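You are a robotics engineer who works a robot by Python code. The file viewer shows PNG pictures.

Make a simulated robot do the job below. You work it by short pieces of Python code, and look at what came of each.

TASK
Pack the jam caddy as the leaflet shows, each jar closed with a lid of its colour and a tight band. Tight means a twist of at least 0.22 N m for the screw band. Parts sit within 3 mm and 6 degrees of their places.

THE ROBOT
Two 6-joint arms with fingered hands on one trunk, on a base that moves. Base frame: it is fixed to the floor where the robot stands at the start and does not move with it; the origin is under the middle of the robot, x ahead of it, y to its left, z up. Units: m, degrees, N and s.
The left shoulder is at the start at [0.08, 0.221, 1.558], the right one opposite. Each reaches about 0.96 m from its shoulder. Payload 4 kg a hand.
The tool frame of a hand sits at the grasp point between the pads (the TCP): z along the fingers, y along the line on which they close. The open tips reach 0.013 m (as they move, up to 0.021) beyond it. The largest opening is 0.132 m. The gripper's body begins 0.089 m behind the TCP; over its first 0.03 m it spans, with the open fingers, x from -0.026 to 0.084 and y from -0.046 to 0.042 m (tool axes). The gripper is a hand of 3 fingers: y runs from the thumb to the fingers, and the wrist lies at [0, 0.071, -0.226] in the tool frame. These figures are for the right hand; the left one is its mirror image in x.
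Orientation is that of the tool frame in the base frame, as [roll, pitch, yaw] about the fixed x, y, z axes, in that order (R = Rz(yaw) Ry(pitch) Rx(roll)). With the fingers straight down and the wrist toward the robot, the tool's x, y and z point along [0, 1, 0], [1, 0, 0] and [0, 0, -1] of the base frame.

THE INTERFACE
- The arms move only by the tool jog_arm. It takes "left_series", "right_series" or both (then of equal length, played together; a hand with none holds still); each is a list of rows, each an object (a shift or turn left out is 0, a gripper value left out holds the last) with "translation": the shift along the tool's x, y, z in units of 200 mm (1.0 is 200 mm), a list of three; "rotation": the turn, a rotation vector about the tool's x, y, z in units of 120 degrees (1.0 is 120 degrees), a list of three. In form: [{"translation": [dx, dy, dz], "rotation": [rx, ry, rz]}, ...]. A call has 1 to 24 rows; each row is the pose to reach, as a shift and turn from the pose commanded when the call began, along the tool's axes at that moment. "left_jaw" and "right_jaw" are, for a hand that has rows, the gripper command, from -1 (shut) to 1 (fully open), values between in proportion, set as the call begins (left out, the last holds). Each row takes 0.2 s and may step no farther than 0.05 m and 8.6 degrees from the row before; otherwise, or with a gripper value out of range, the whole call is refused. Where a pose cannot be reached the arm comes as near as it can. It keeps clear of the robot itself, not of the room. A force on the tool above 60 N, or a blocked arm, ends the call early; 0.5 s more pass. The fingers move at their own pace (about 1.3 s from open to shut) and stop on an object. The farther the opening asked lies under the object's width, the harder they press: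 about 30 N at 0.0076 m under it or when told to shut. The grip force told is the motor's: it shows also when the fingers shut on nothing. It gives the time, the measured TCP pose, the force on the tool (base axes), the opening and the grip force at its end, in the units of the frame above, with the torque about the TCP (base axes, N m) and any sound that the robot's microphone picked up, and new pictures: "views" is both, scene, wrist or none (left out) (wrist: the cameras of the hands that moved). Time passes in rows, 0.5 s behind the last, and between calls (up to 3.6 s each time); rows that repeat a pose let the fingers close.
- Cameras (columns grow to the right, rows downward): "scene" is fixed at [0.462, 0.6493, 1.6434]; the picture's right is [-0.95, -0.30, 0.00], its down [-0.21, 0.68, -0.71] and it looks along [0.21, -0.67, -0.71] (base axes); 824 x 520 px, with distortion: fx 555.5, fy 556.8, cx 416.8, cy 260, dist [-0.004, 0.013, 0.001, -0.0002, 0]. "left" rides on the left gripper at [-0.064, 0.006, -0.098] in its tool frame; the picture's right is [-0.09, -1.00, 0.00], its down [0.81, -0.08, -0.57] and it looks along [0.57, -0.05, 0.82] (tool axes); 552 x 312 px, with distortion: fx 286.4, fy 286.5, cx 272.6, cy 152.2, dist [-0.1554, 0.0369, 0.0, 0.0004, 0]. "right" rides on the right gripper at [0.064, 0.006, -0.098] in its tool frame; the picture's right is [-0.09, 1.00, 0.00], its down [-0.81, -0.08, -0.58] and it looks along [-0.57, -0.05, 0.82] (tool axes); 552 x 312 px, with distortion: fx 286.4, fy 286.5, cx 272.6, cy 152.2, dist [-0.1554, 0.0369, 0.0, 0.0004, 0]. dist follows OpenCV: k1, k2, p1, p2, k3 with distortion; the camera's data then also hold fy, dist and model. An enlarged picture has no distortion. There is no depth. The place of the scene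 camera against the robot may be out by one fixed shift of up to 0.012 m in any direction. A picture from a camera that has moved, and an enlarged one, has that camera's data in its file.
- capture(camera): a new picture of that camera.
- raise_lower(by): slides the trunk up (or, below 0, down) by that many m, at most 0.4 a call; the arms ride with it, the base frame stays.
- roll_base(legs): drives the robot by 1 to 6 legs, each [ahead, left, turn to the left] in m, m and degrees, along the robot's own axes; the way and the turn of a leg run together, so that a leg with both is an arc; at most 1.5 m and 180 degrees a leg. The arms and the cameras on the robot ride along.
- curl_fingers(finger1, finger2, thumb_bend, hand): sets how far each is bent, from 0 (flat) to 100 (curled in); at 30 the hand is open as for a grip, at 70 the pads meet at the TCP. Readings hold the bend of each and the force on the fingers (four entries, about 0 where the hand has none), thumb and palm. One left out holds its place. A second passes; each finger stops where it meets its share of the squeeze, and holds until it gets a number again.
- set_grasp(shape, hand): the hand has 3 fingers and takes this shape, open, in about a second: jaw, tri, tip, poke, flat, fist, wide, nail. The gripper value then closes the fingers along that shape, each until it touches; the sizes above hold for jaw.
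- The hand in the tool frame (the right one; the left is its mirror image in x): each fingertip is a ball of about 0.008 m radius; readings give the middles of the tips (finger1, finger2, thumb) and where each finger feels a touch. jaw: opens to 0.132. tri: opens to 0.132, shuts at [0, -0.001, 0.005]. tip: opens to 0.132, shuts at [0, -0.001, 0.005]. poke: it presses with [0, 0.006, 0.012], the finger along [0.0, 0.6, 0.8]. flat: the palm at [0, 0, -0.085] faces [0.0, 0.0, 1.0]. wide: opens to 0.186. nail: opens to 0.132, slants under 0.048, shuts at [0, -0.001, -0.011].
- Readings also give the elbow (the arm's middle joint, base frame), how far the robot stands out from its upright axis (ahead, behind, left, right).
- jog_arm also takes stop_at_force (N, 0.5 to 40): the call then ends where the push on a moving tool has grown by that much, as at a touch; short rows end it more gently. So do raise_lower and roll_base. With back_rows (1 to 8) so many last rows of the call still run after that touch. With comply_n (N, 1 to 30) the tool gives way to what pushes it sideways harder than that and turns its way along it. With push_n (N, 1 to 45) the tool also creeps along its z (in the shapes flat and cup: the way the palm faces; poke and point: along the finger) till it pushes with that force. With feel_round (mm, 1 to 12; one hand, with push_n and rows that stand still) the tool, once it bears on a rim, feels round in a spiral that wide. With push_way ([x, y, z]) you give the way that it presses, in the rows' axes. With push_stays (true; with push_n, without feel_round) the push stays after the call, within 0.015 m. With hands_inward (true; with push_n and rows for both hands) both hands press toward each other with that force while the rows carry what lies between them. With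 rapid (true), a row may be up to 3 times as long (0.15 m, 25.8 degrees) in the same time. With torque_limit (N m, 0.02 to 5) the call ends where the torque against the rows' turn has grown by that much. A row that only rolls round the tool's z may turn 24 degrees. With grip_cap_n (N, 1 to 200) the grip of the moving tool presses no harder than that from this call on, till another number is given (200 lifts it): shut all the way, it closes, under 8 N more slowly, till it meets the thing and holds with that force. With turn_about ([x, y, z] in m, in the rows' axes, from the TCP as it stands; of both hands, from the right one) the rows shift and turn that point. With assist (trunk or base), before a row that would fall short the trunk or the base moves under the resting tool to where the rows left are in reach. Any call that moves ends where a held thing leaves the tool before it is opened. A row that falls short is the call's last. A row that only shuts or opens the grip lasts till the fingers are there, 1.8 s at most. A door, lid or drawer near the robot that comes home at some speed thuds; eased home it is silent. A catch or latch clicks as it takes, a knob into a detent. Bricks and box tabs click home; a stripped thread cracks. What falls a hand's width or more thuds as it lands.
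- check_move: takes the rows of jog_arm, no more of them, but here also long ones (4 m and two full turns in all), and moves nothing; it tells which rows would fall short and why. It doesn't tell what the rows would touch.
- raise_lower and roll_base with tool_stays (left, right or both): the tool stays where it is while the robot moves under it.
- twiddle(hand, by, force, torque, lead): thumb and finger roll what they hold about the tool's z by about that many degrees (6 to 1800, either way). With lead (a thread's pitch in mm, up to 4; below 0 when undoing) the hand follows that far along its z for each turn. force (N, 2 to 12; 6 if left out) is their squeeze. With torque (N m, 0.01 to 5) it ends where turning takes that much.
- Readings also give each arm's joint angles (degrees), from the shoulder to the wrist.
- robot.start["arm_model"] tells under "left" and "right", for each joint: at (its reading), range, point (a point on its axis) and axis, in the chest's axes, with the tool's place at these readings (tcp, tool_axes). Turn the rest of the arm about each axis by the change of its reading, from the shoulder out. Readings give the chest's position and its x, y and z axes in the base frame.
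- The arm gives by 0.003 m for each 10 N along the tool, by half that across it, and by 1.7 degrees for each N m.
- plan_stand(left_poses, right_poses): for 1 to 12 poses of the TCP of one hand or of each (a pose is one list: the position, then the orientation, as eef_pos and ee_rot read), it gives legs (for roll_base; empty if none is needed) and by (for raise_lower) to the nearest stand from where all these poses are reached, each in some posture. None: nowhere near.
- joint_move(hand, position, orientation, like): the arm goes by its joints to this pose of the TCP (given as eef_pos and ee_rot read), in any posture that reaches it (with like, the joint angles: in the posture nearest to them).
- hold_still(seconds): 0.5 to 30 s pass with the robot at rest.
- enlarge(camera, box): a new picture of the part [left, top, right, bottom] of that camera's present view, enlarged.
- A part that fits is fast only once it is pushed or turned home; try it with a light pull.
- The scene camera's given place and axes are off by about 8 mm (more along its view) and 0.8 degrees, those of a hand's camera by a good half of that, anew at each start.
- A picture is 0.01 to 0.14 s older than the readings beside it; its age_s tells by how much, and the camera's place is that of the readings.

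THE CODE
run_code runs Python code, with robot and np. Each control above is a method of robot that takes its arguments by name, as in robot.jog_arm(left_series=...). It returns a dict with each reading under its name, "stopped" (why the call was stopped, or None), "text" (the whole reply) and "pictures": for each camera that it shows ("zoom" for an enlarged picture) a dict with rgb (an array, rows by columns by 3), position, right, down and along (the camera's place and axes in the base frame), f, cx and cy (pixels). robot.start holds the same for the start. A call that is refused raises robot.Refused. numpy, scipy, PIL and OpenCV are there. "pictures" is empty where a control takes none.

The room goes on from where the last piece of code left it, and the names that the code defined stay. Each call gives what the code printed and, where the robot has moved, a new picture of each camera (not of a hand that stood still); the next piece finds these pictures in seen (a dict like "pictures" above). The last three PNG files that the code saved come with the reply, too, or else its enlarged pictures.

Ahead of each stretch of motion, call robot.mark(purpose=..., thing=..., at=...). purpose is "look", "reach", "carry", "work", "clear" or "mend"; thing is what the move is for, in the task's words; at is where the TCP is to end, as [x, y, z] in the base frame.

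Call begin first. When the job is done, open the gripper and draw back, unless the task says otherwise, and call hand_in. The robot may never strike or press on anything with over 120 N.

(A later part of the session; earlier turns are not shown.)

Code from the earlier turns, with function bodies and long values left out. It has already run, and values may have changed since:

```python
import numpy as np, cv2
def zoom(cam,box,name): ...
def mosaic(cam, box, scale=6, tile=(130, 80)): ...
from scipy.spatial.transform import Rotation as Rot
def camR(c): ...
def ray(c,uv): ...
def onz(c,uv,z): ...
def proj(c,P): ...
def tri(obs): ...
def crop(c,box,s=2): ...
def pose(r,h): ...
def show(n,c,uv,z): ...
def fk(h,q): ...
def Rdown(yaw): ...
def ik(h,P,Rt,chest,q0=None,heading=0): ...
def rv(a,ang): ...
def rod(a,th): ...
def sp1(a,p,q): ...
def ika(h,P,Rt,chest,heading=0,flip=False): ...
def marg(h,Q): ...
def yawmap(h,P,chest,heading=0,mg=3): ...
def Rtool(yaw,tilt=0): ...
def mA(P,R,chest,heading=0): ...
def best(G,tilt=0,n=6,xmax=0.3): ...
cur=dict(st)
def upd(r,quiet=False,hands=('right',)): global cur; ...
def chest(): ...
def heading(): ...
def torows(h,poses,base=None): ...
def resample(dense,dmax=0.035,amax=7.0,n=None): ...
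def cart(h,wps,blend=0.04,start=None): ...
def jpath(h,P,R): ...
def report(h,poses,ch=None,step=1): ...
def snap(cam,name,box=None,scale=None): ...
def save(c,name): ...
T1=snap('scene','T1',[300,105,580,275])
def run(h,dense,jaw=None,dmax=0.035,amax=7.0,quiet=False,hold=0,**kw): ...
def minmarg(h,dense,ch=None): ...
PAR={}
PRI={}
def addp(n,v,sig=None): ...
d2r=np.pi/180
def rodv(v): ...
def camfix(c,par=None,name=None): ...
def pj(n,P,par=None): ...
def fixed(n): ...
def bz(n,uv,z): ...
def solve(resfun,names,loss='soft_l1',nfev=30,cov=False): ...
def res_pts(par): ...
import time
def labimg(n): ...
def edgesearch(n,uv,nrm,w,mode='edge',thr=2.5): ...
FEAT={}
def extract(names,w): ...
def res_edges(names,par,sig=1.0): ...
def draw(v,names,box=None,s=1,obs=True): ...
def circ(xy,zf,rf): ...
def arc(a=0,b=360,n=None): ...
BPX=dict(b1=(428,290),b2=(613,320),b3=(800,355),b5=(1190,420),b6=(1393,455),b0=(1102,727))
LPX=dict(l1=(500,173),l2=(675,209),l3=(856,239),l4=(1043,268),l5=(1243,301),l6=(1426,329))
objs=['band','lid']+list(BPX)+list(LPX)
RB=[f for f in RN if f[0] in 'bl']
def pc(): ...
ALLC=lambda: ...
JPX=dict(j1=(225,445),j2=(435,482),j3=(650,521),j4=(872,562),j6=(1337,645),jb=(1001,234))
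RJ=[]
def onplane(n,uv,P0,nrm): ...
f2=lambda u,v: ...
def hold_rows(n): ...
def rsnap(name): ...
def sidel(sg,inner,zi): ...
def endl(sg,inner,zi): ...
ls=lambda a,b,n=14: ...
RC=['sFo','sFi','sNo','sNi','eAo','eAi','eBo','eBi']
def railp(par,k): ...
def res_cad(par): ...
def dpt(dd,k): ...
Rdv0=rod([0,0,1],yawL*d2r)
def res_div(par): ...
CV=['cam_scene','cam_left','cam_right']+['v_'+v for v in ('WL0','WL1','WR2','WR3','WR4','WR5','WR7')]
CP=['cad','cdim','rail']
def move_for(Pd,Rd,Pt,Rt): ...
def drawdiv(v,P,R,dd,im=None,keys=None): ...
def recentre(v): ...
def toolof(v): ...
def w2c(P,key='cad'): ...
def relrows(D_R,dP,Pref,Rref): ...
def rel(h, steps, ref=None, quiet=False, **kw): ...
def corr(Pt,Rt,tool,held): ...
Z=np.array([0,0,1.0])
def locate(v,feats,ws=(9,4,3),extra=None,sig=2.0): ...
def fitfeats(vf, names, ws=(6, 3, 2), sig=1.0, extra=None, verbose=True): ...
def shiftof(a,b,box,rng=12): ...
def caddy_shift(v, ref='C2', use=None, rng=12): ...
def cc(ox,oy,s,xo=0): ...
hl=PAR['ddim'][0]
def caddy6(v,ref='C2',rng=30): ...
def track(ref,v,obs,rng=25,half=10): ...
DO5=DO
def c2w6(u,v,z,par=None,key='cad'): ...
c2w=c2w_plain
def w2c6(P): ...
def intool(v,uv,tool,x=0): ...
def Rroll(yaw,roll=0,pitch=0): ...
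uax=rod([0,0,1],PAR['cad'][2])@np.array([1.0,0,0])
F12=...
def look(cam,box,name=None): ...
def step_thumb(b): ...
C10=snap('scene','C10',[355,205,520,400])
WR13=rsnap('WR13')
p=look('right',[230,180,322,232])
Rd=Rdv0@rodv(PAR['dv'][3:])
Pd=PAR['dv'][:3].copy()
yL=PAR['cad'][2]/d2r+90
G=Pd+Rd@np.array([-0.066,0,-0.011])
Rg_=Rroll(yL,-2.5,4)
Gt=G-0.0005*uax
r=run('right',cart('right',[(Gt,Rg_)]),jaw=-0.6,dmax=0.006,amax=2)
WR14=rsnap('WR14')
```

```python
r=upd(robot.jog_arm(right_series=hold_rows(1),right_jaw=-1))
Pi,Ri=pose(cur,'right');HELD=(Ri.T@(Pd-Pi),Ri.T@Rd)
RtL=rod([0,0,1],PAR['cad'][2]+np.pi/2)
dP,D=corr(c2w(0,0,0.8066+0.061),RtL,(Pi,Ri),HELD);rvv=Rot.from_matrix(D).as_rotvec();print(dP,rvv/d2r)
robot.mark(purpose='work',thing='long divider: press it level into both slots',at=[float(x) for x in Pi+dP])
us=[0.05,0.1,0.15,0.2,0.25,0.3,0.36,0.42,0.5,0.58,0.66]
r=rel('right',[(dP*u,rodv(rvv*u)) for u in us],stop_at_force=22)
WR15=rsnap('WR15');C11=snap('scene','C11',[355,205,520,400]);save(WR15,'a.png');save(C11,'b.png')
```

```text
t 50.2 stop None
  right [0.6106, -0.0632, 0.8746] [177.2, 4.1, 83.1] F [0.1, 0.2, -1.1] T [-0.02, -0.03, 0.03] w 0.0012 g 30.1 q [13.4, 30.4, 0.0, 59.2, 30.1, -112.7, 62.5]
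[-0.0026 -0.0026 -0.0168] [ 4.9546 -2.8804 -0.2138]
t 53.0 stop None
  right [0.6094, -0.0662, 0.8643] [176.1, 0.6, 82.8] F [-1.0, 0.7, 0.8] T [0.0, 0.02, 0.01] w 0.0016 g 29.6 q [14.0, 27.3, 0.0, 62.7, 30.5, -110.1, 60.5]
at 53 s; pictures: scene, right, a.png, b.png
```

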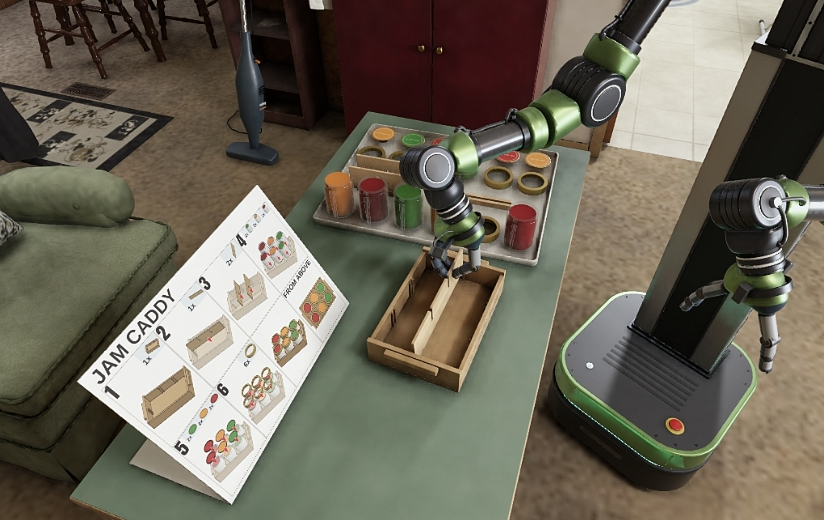

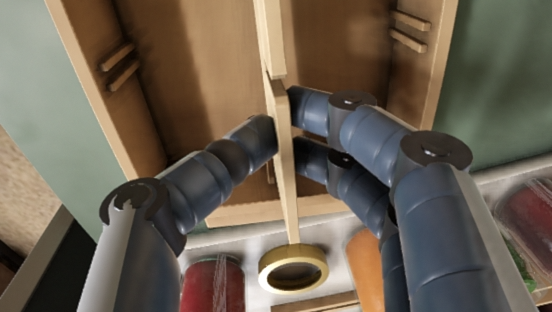

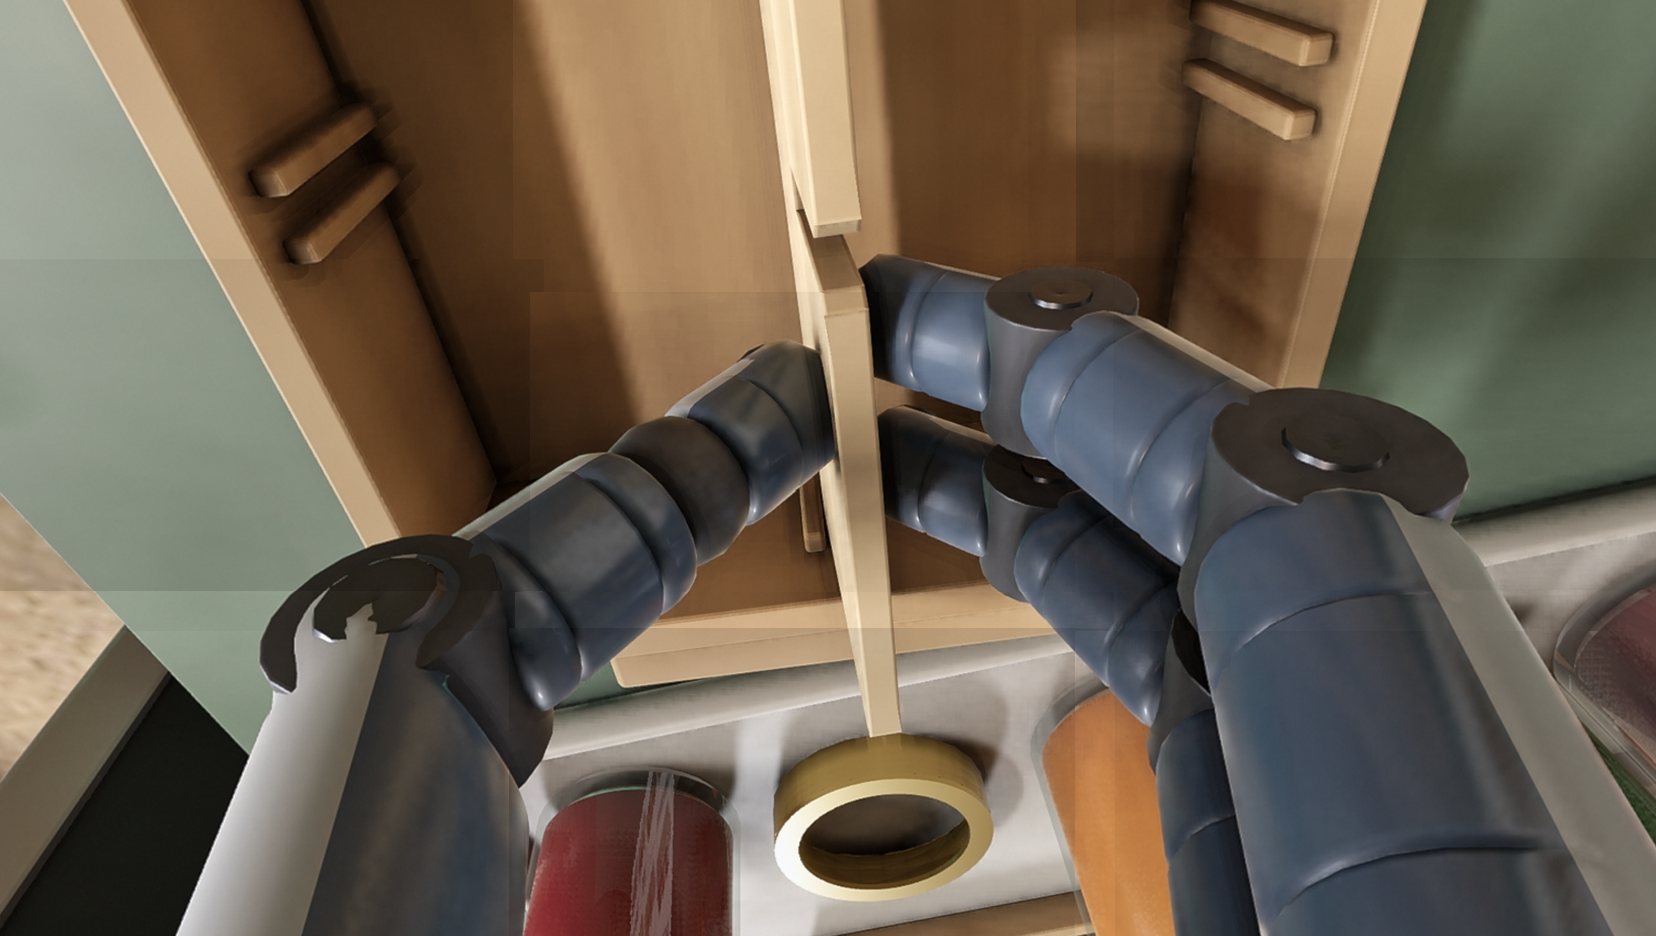

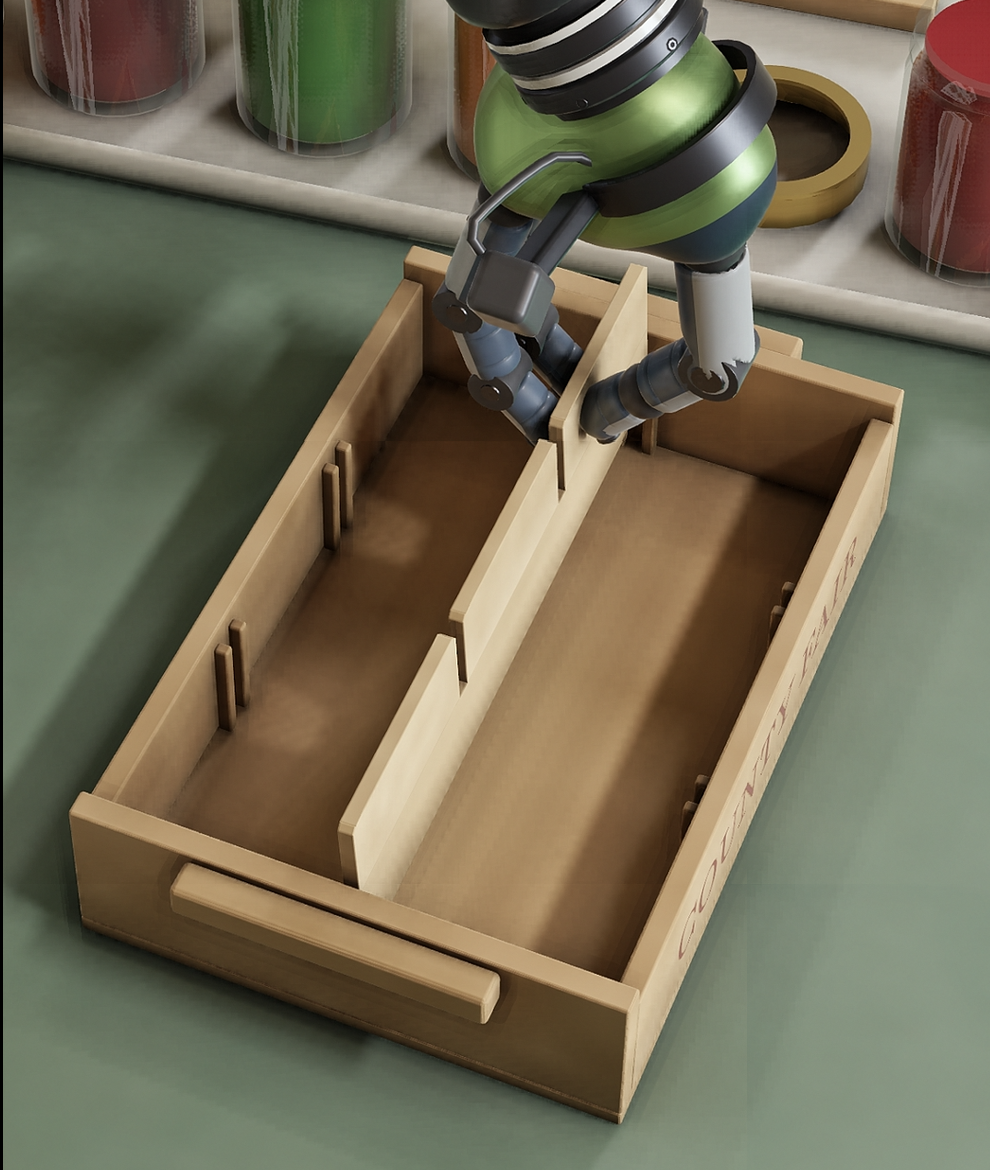

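```python
robot.mark(purpose='carry',thing='long divider: down to the caddy floor',at=[float(x) for x in Pi+dP-Z*0.018])
steps=[(dP*u-Z*dz,rodv(rvv*u)) for u,dz in [(0.12,0),(0.24,0.0005),(0.34,0.002),(0.34,0.006),(0.34,0.010),(0.34,0.013),(0.34,0.015),(0.34,0.0163),(0.34,0.0176),(0.34,0.019),(0.34,0.0203),(0.34,0.0216),(0.34,0.023)]]
r=rel('right',steps,stop_at_force=5)
WR16=rsnap('WR16');C12=snap('scene','C12',[355,205,520,400]);save(WR16,'a.png');save(C12,'b.png');caddy_shift('C12',rng=20)
```

```text
t 56.2 stop stopped in row 13 (right hand): the force on the tool changed by as much as was asked; the commanded pose now lies on the row's line, as far along as the tool got
  right [0.6093, -0.0664, 0.8386] [175.2, -1.2, 82.7] F [0.1, -1.4, 1.2] T [-0.02, 0.03, 0.03] w 0.0015 g 30.0 q [14.0, 26.3, 0.0, 60.3, 29.9, -105.5, 57.6]
    ["stopped in row 13 (right hand): the force on the tool changed by as much as was asked; the commanded pose now lies on the row's line, as far along as the tool got"]
caddy 6 [1.8271 0.3714 0.1234] 0.55
at 56 s; pictures: scene, right, a.png, b.png
```

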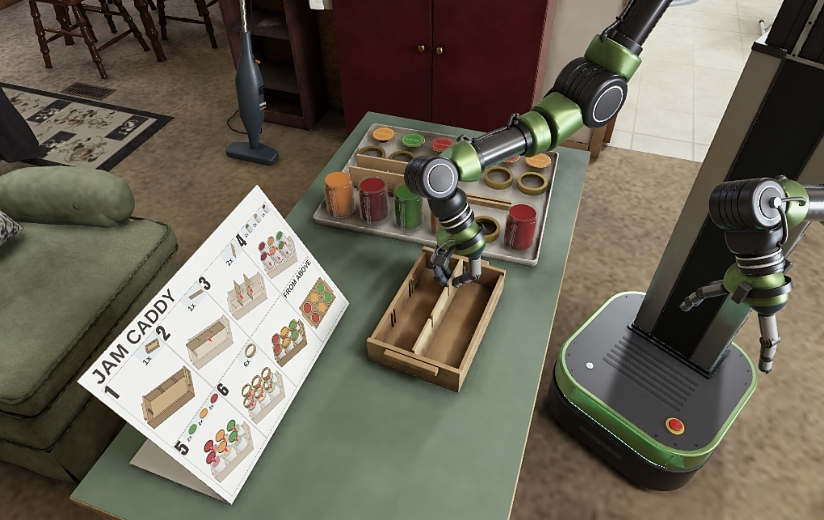

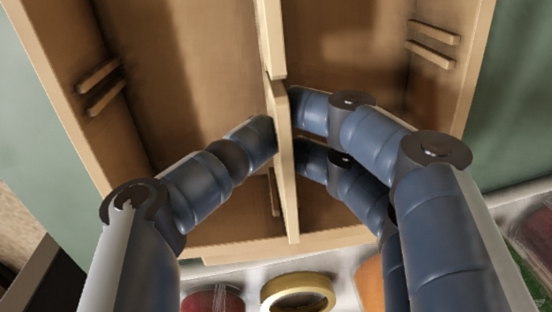

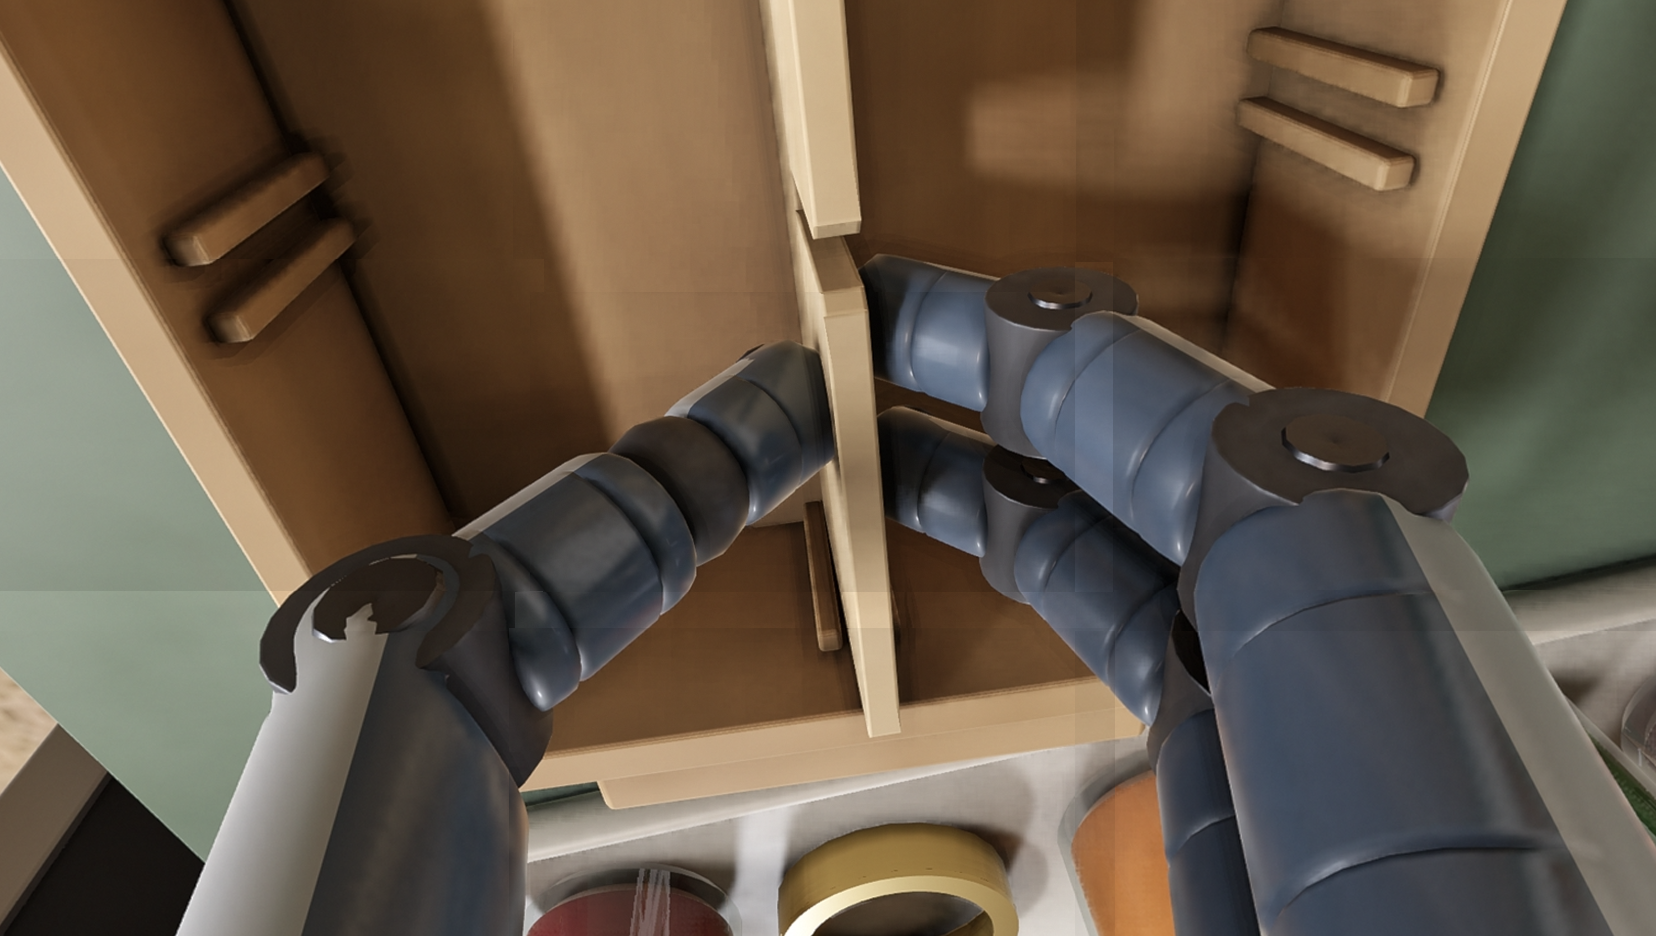

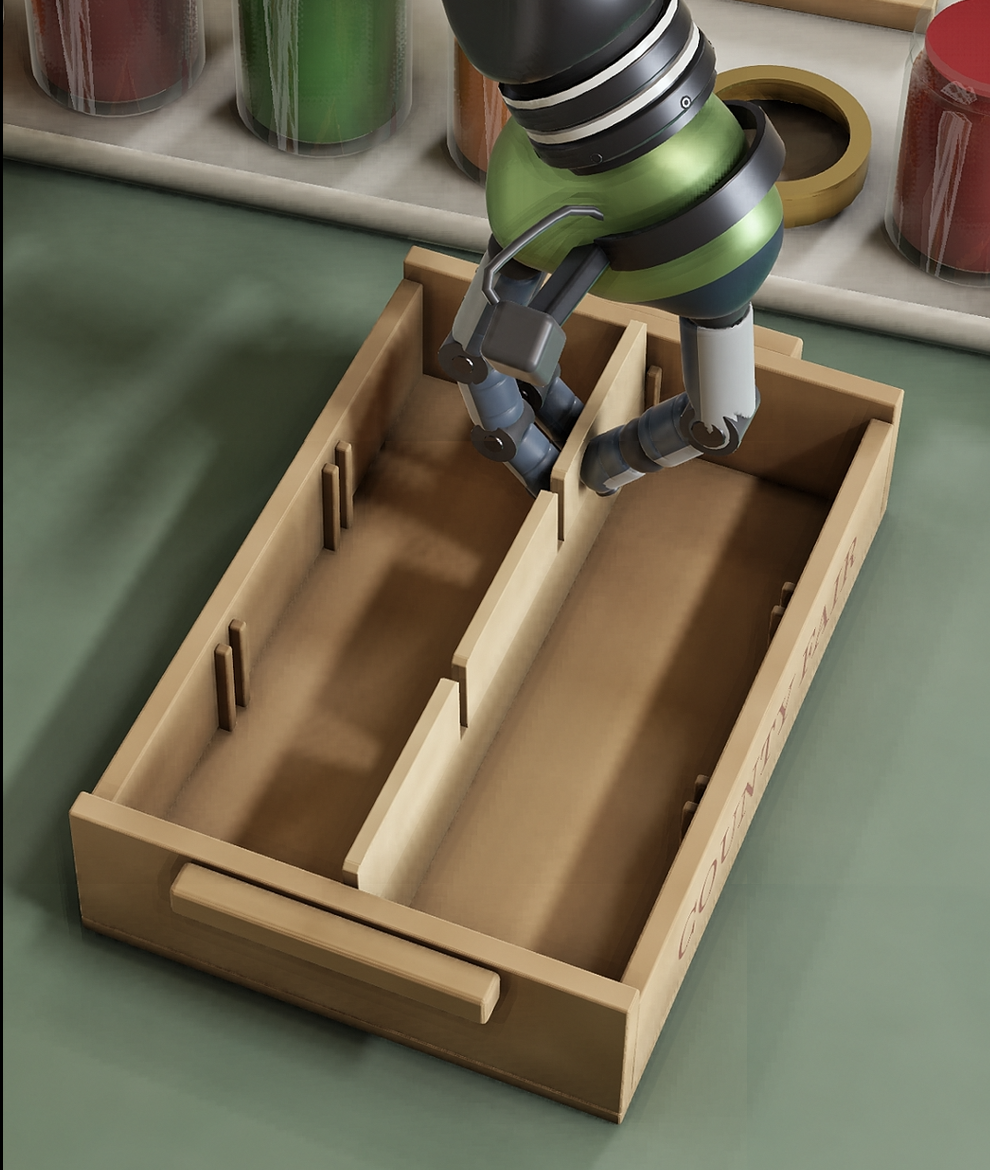

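```python
save(np.vstack([np.hstack([crop(T1,[280,280,400,400],5),crop(T1,[640,335,760,455],5)]),np.hstack([crop(T1,[460,350,580,470],5),crop(T1,[440,440,560,560],5)])]),'a.png')
for w in (3,):
    extract(RJ,w);sd=solve(lambda p:res_edges(RJ,p,1.0),['jar']+list(JPX),loss='cauchy',nfev=10)
ztray=PAR['band'][0]-PAR['band'][3];print(ztray,PAR['jar'])
for n in list(JPX)+list(BPX)+list(LPX): print(n,PAR[n],end='; ')
for uv in [(339,298),(710,358),(295,368),(673,430)]: print(bz('T1',uv,ztray+0.061))
```

```text
0.7879197838025632 [0.8756 0.0282 0.8815 0.0324 0.0333 0.7896]
j1 [ 0.9302 -0.2596]; j2 [ 0.8462 -0.2604]; j3 [ 0.7621 -0.2611]; j4 [ 0.6779 -0.2619]; j6 [ 0.5101 -0.2632]; jb [ 0.6821 -0.4783]; b1 [ 0.9312 -0.4701]; b2 [ 0.8473 -0.471 ]; b3 [ 0.7632 -0.4719]; b5 [ 0.5953 -0.4734]; b6 [ 0.5113 -0.4741]; b0 [ 0.5902 -0.277 ]; l1 [ 0.9328 -0.5694]; l2 [ 0.8481 -0.564 ]; l3 [ 0.764  -0.5648]; l4 [ 0.68   -0.5656]; l5 [ 0.5912 -0.5668]; l6 [ 0.512  -0.5671]; [ 0.9394 -0.3964  0.8489]
[ 0.7811 -0.3998  0.8489]
[ 0.9387 -0.3464  0.8489]
[ 0.7812 -0.3503  0.8489]
at 56 s; pictures: a.png
```

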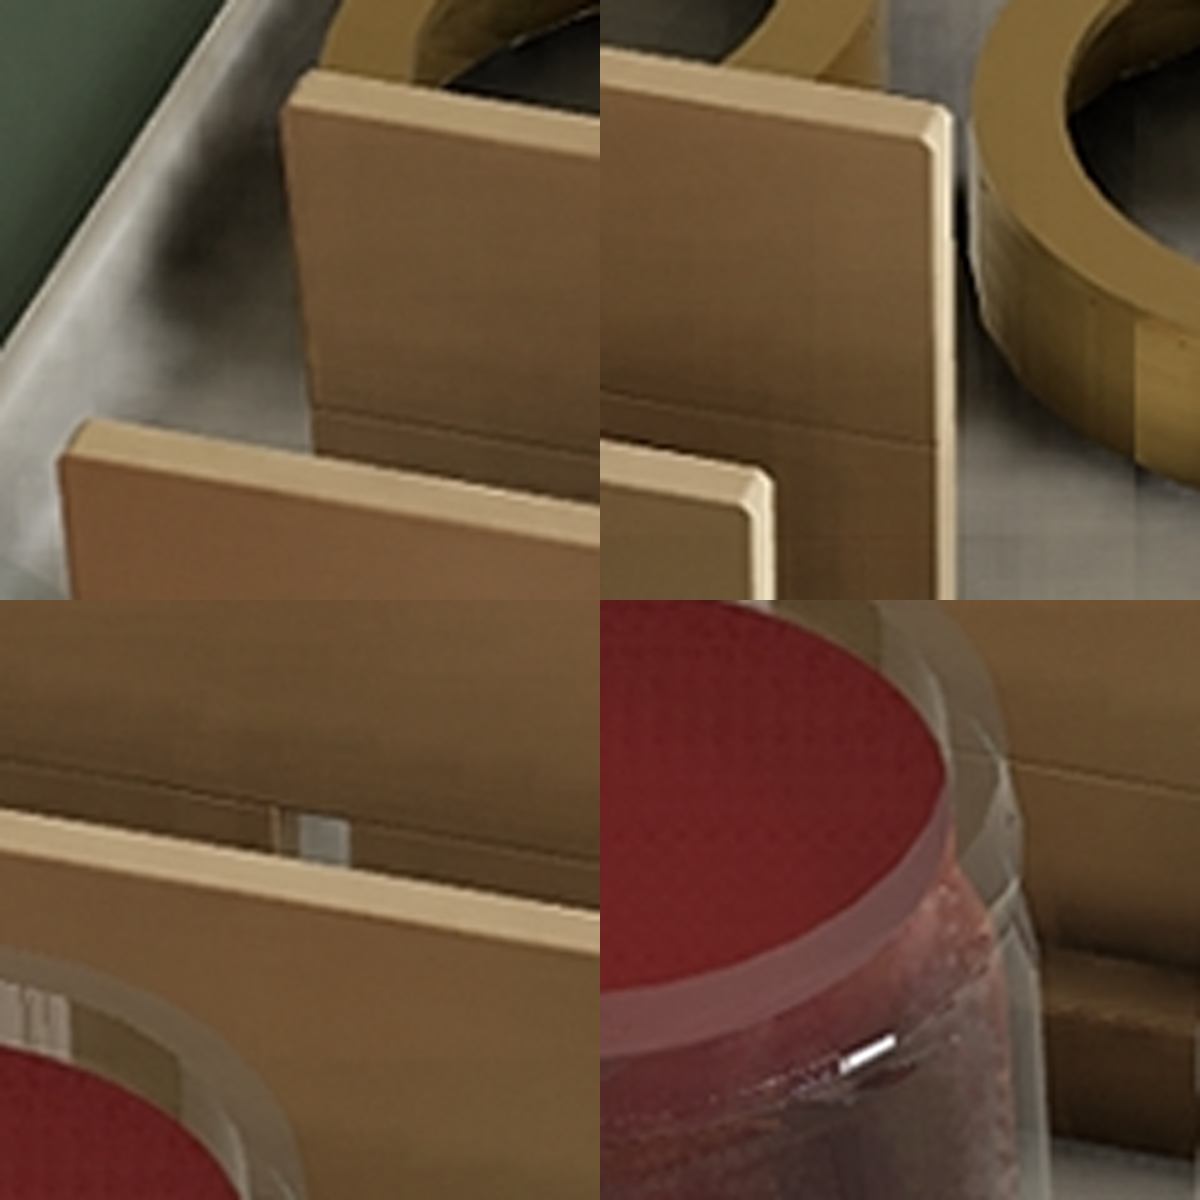

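```python
P0,R0=pose(cur,'right')
robot.mark(purpose='clear',thing='long divider',at=[float(P0[0]),float(P0[1]),0.88])
r=upd(robot.jog_arm(right_series=hold_rows(1),right_jaw=-0.6))
d=cart('right',[((P0[0],P0[1],0.885),Rroll(80,-4,0)),((0.70,-0.16,0.928),Rdown(45)),((0.889,-0.3477,0.928),Rdown(1.2))],blend=0.03)
print(minmarg('right',d),minmarg('right',[(np.array((0.889,-0.40,0.84)),Rdown(1.2))],chest()-[0,0,0.05]))
robot.mark(purpose='reach',thing='first cross divider',at=[0.889,-0.3477,0.842])
r=run('right',d)
WR17=rsnap('WR17')
r=upd(robot.raise_lower(by=-0.05));print(r['chest position'])
WR18=rsnap('WR18');C13=snap('scene','C13',[355,205,520,400]);caddy_shift('C13',rng=20)
save(WR17,'a.png');save(WR18,'b.png');save(C13,'c.png')
```

```text
t 57.4 stop None
  right [0.6088, -0.0661, 0.8374] [175.2, -1.2, 82.7] F [0.1, -0.1, -0.7] T [0.02, -0.05, -0.01] w 0.0277 g 0.1 q [14.1, 26.2, 0.0, 60.3, 29.9, -105.4, 57.5]
3.248460791244227 27.451706301638367
t 61.2 stop None
  right [0.8899, -0.3496, 0.9281] [-180.0, 0.0, 1.0] F [0.7, 0.0, 0.9] T [0.0, -0.01, 0.01] w 0.0277 g 0.0 q [56.1, 36.7, 0.0, 57.1, 40.0, -90.1, 95.7]
t 62.2 stop None
  right [0.8908, -0.3487, 0.8784] [179.9, 0.0, 1.0] F [0.2, 0.0, 0.6] T [0.01, 0.0, -0.03] w 0.0277 g 0.1 q [56.1, 36.6, 0.0, 57.1, 39.9, -89.9, 95.6]
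[0.0646, -0.4411, 1.4004]
caddy 6 [1.8342 0.3743 0.124 ] 0.55
at 62 s; pictures: scene, right, left, a.png, b.png, c.png
```

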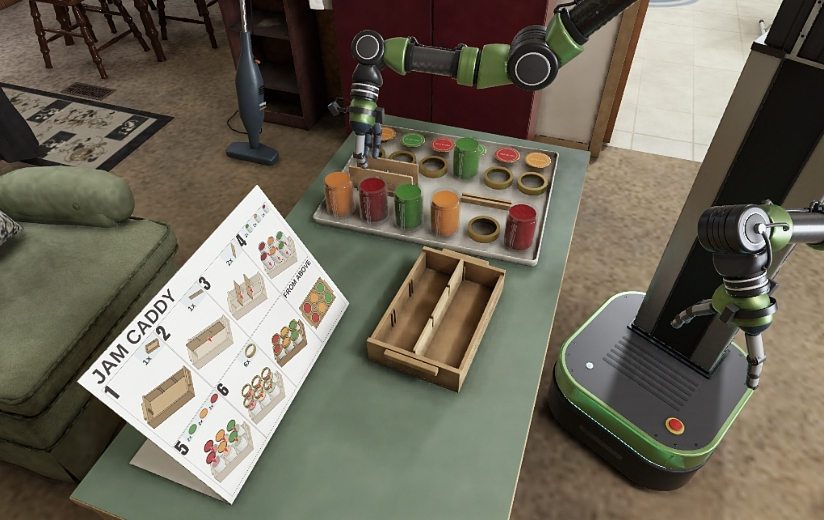

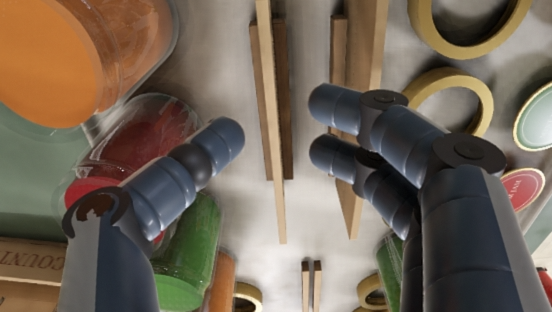

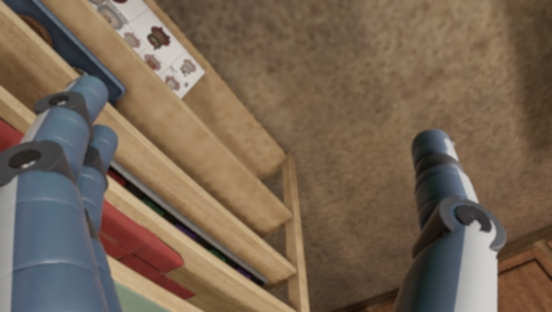

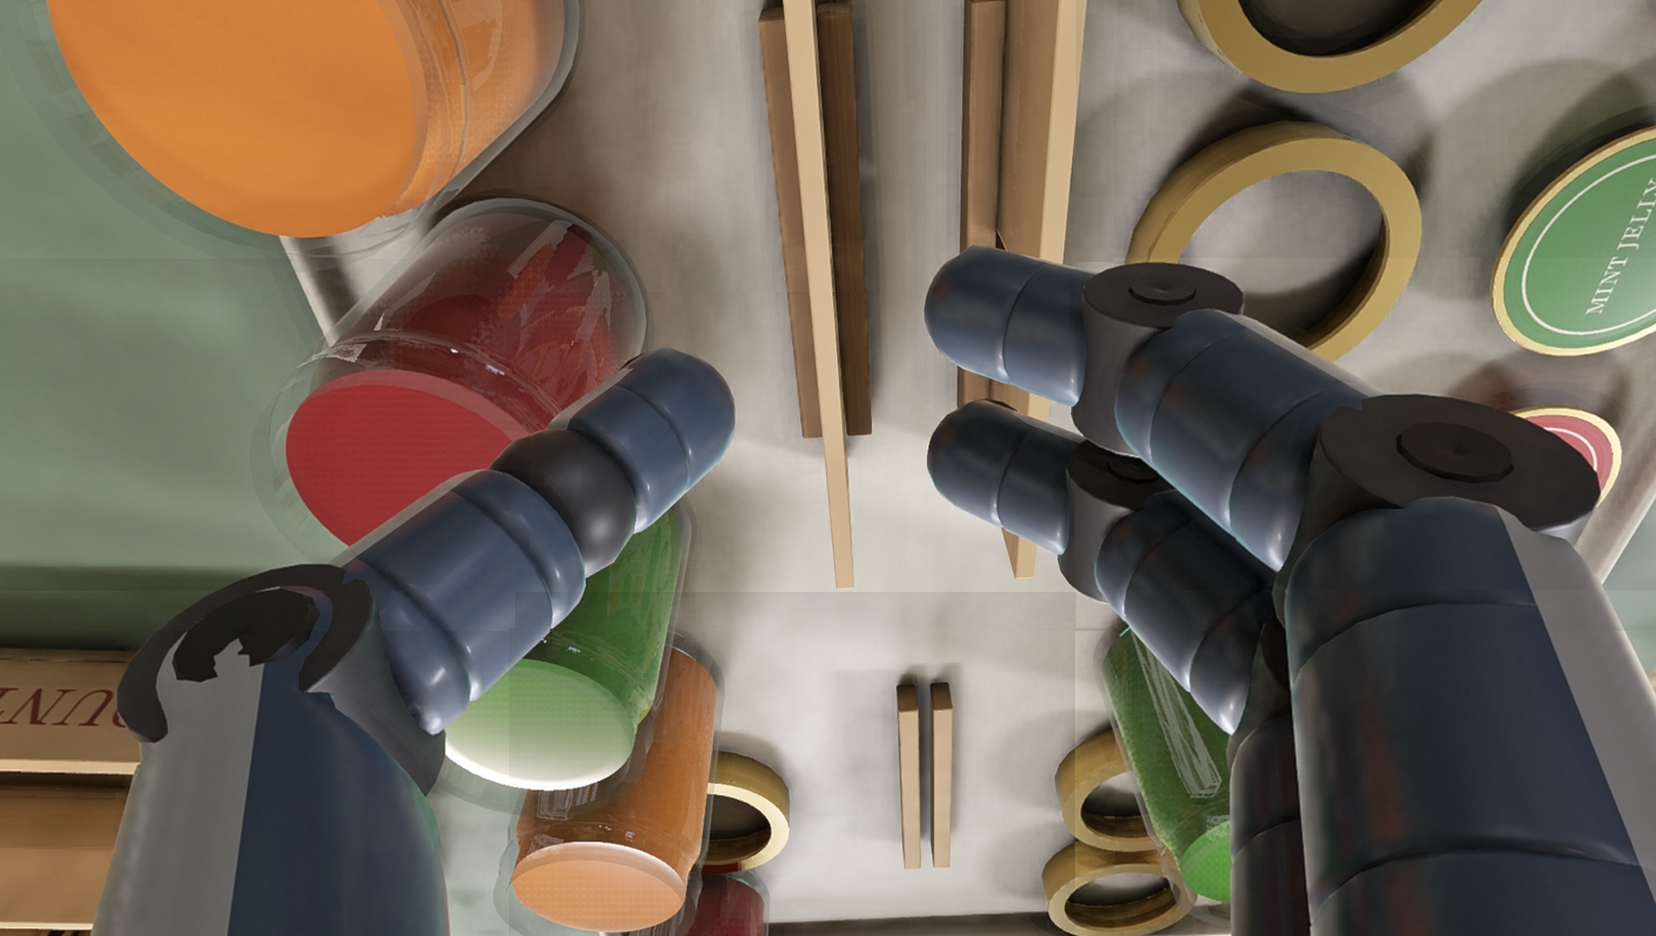

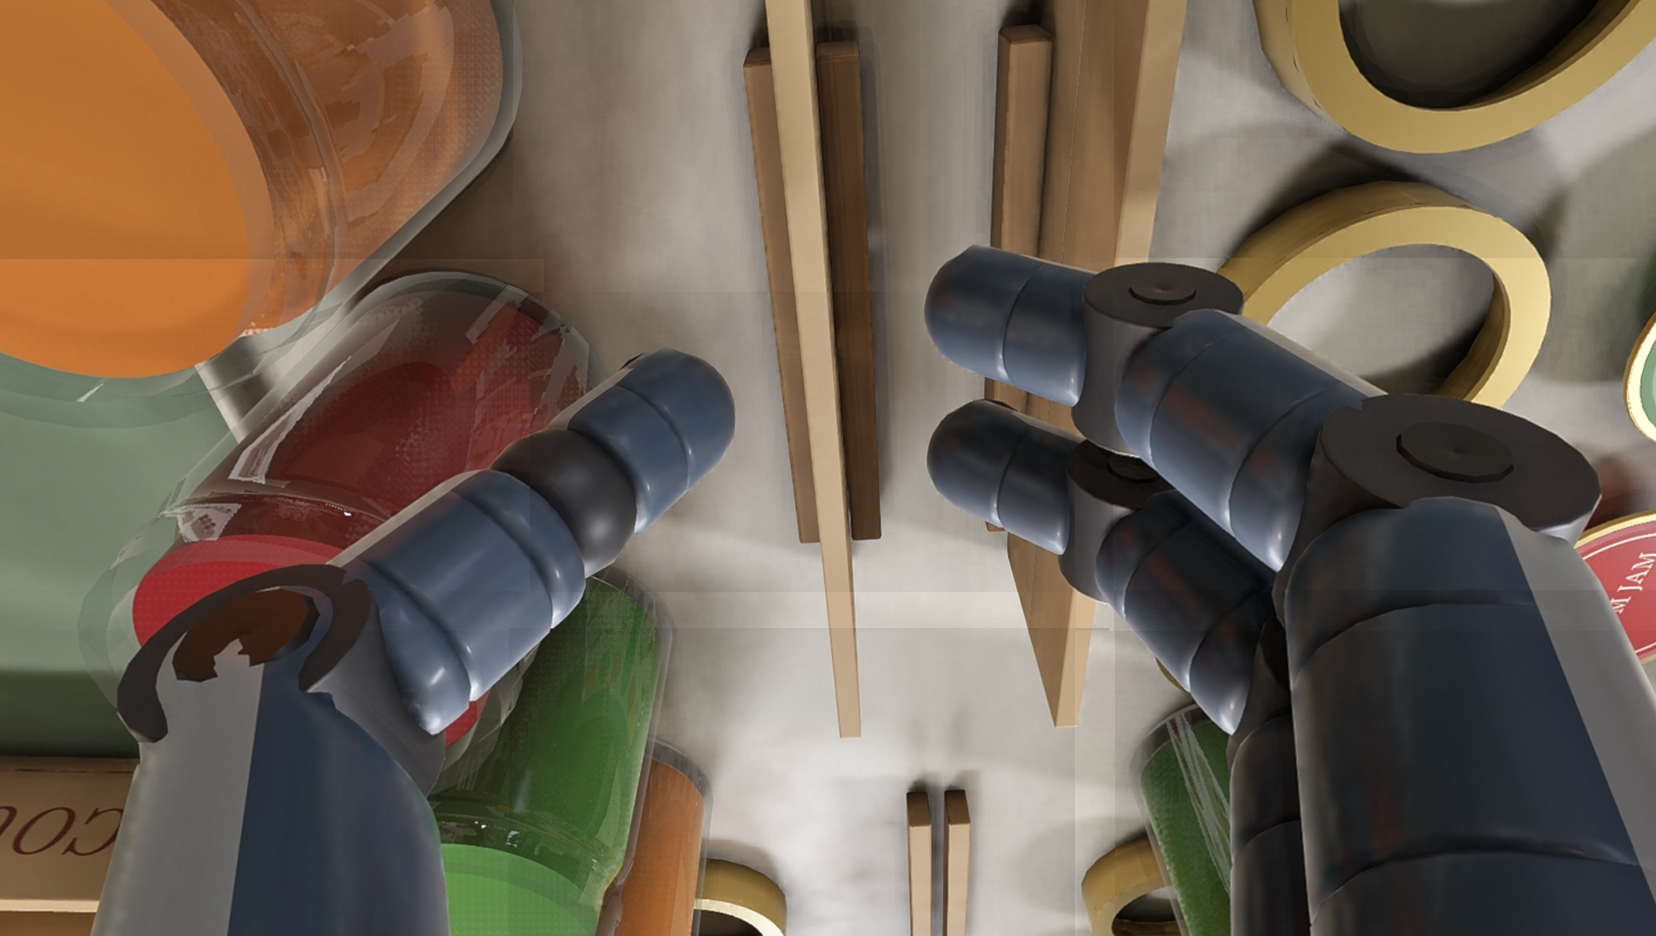

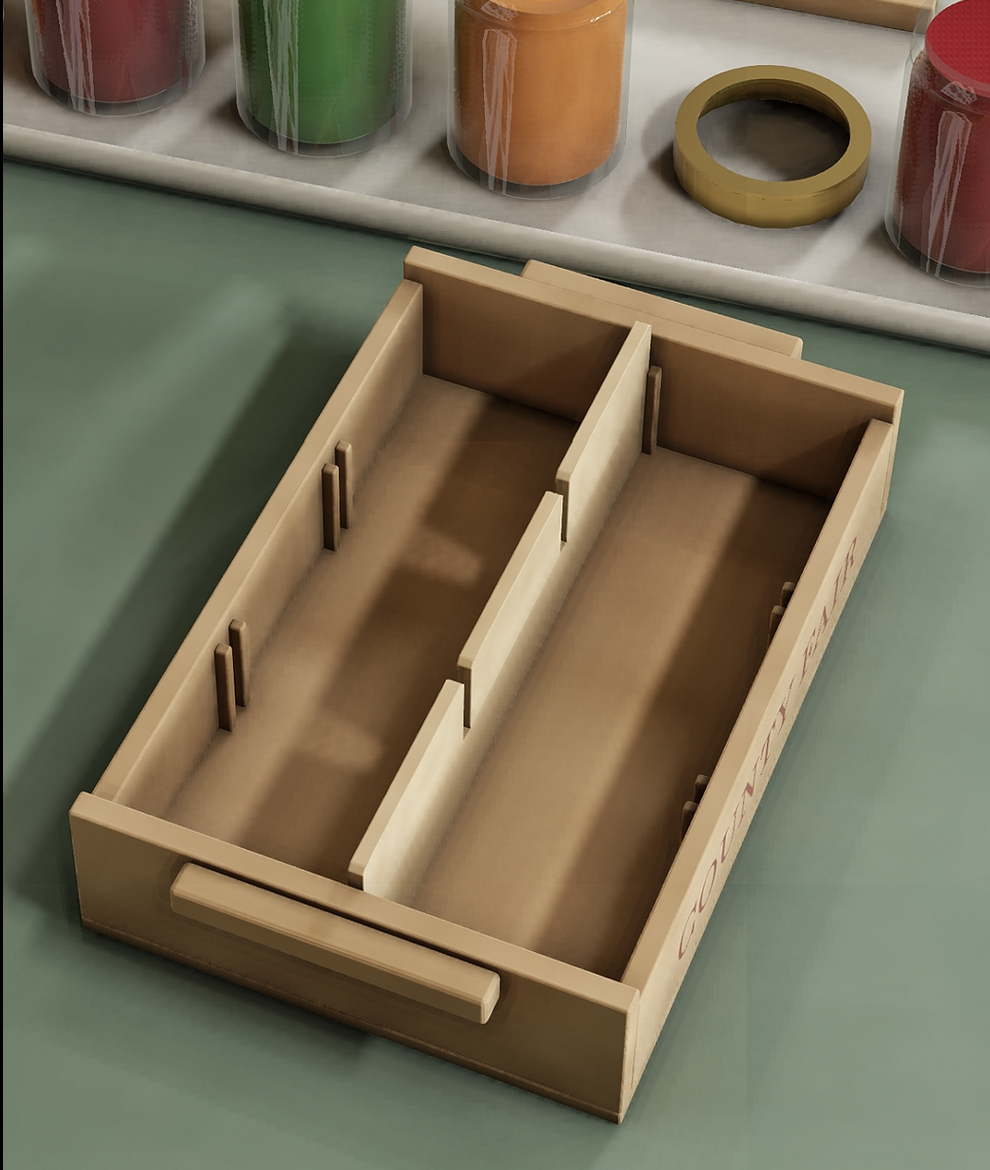

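```python
m28=np.zeros((936,1656),np.uint8)
cv2.fillPoly(m28,[np.array([(660,335),(730,365),(748,430),(600,590),(480,715),(460,936),(85,936),(105,690),(200,570),(330,550),(490,440)]),np.array([(970,235),(1170,250),(1255,290),(1380,385),(1540,400),(1615,490),(1656,760),(1656,936),(1222,936),(1218,740),(1090,610),(915,480),(940,395),(913,305)])],1)
WR17['mask']=m28;WR18['mask']=m28
for v in ('WR17','WR18'):
    recentre(v);CV.append('v_'+v)
    for f in ('b1o','b1i','b2o','b2i'): FEAT[f][1][v]=arc(0,360,48)
FEAT['l2w'][1]['WR17']=arc(0,360,48);FEAT['b0o'][1]['WR17']=arc(200,340,10)
FEAT['j1j'][1]['WR17']=arc(30,200,24);FEAT['j1j'][1]['WR18']=arc(120,200,12);FEAT['j2j'][1]['WR17']=arc(80,200,20);FEAT['j3j'][1]['WR17']=arc(110,220,14);FEAT['j4j'][1]['WR17']=arc(90,250,18)
RJ2=[f for f in RJ if f.endswith('j')]
def globalBA(ws=(6,3),extra=None,names=()):
    global sd
    now=PAR['cad'].copy();rel_=now-PAR['cad0'];PAR['cad']=PAR['cad0'].copy()
    for w in ws:
        extract(RB+RC+RJ,w)
        sd=solve(lambda p:np.r_[res_edges(RB,p,1.5),res_edges(RC,p,2.0),res_edges(RJ,p,2.5),res_cad(p),extra(p) if extra else []],objs+['jar']+list(JPX)+CV+CP+list(names),loss='cauchy',nfev=6)
    PAR['cad0']=PAR['cad'].copy();PAR['cad']=PAR['cad0']+rel_
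    pc()
t0=time.time();globalBA((8,4,3));print(time.time()-t0)
for n in CP+['band','lid','jar']: print(n,PAR[n])
for n in list(JPX)+list(BPX)+list(LPX): print(n,PAR[n],end='; ')
for v in ('WR17','WR18'): print(v,PAR['v_'+v][:3]*1000,PRI['v_'+v][0][:3]*1000)
print(tri([(fixed('T1'),cc(640,335,5,600)(930,122)),(fixed('WR17'),(1025,577)),(fixed('WR18'),(1066,726))]))
P2,e=tri([(fixed('T1'),cc(640,335,5,600)(750,486)),(fixed('WR17'),(845,587)),(fixed('WR18'),(851,737))]);print(P2,e)
for uv in [(766,5),(811,5),(803,365),(836,365),(840,736),(861,736),(1146,5),(1187,5),(1055,726),(1077,726)]: print(uv,bz('WR18',uv,P2[2]))
print(bz('T1',cc(280,280,5)(82,438),P2[2]),bz('T1',cc(280,280,5)(302,88),P2[2]),toolof('WR18')[0])
save(draw('WR17',RB+RJ,obs=False),'a.png')
```

```text
cam_scene [ 5.5064  3.6627 -1.9247] [-0.5078 -0.1601  0.5114] [1.372  1.0408 1.3699] [0.0419 0.063  0.0471]
cam_left [2.9059 2.3958 1.3287] [-0.1069  0.3227 -0.1623] [0.8998 0.8525 0.844 ] [0.1082 0.1327 0.1022]
cam_right [-2.0666  0.7318  4.9837] [-0.2479  0.2931 -0.2086] [0.4932 0.5209 0.6708] [0.0435 0.054  0.0599]
38.47328019142151
cad [ 0.6177 -0.002  -0.1112]
cdim [0.0877 0.1308 0.0069 0.009  0.84   0.833  0.79   0.7823]
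rail [0.0412 0.0054 0.0033 0.8265]
band [0.8029 0.0365 0.0286 0.0162]
lid [0.8021 0.032  0.0254]
jar [0.8752 0.0282 0.8804 0.0329 0.0334 0.7894]
j1 [ 0.9288 -0.2582]; j2 [ 0.8451 -0.259 ]; j3 [ 0.7612 -0.2597]; j4 [ 0.6771 -0.2605]; j6 [ 0.5095 -0.2622]; jb [ 0.6808 -0.4763]; b1 [ 0.9308 -0.4698]; b2 [ 0.847  -0.4705]; b3 [ 0.7631 -0.4714]; b5 [ 0.5953 -0.4729]; b6 [ 0.5114 -0.4737]; b0 [ 0.5901 -0.2766]; l1 [ 0.9326 -0.5689]; l2 [ 0.8479 -0.5633]; l3 [ 0.7639 -0.5643]; l4 [ 0.68  -0.565]; l5 [ 0.5913 -0.5663]; l6 [ 0.5121 -0.5666]; WR17 [ 1.4589 -0.0924 -0.3627] [ 0.7974 -0.3867 -0.25  ]
WR18 [ 0.4206 -0.651   0.1021] [ 0.6459 -0.2506 -0.2448]
(array([ 0.7821, -0.3975,  0.8481]), array([0.    , 0.0001, 0.0001]))
[ 0.7816 -0.3476  0.8481] [0.0001 0.0001 0.    ]
(766, 5) [ 0.935  -0.3436  0.8481]
(811, 5) [ 0.9346 -0.3495  0.8481]
(803, 365) [ 0.8811 -0.3442  0.8481]
(836, 365) [ 0.8807 -0.3497  0.8481]
(840, 736) [ 0.7822 -0.345   0.8481]
(861, 736) [ 0.7818 -0.3499  0.8481]
(1146, 5) [ 0.9315 -0.3933  0.8481]
(1187, 5) [ 0.9311 -0.3986  0.8481]
(1055, 726) [ 0.7823 -0.3948  0.8481]
(1077, 726) [ 0.7819 -0.3998  0.8481]
[ 0.9378 -0.3459  0.8481] [ 0.9385 -0.396   0.8481] [ 0.89   -0.3488  0.879 ]
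at 62 s; pictures: a.png
```

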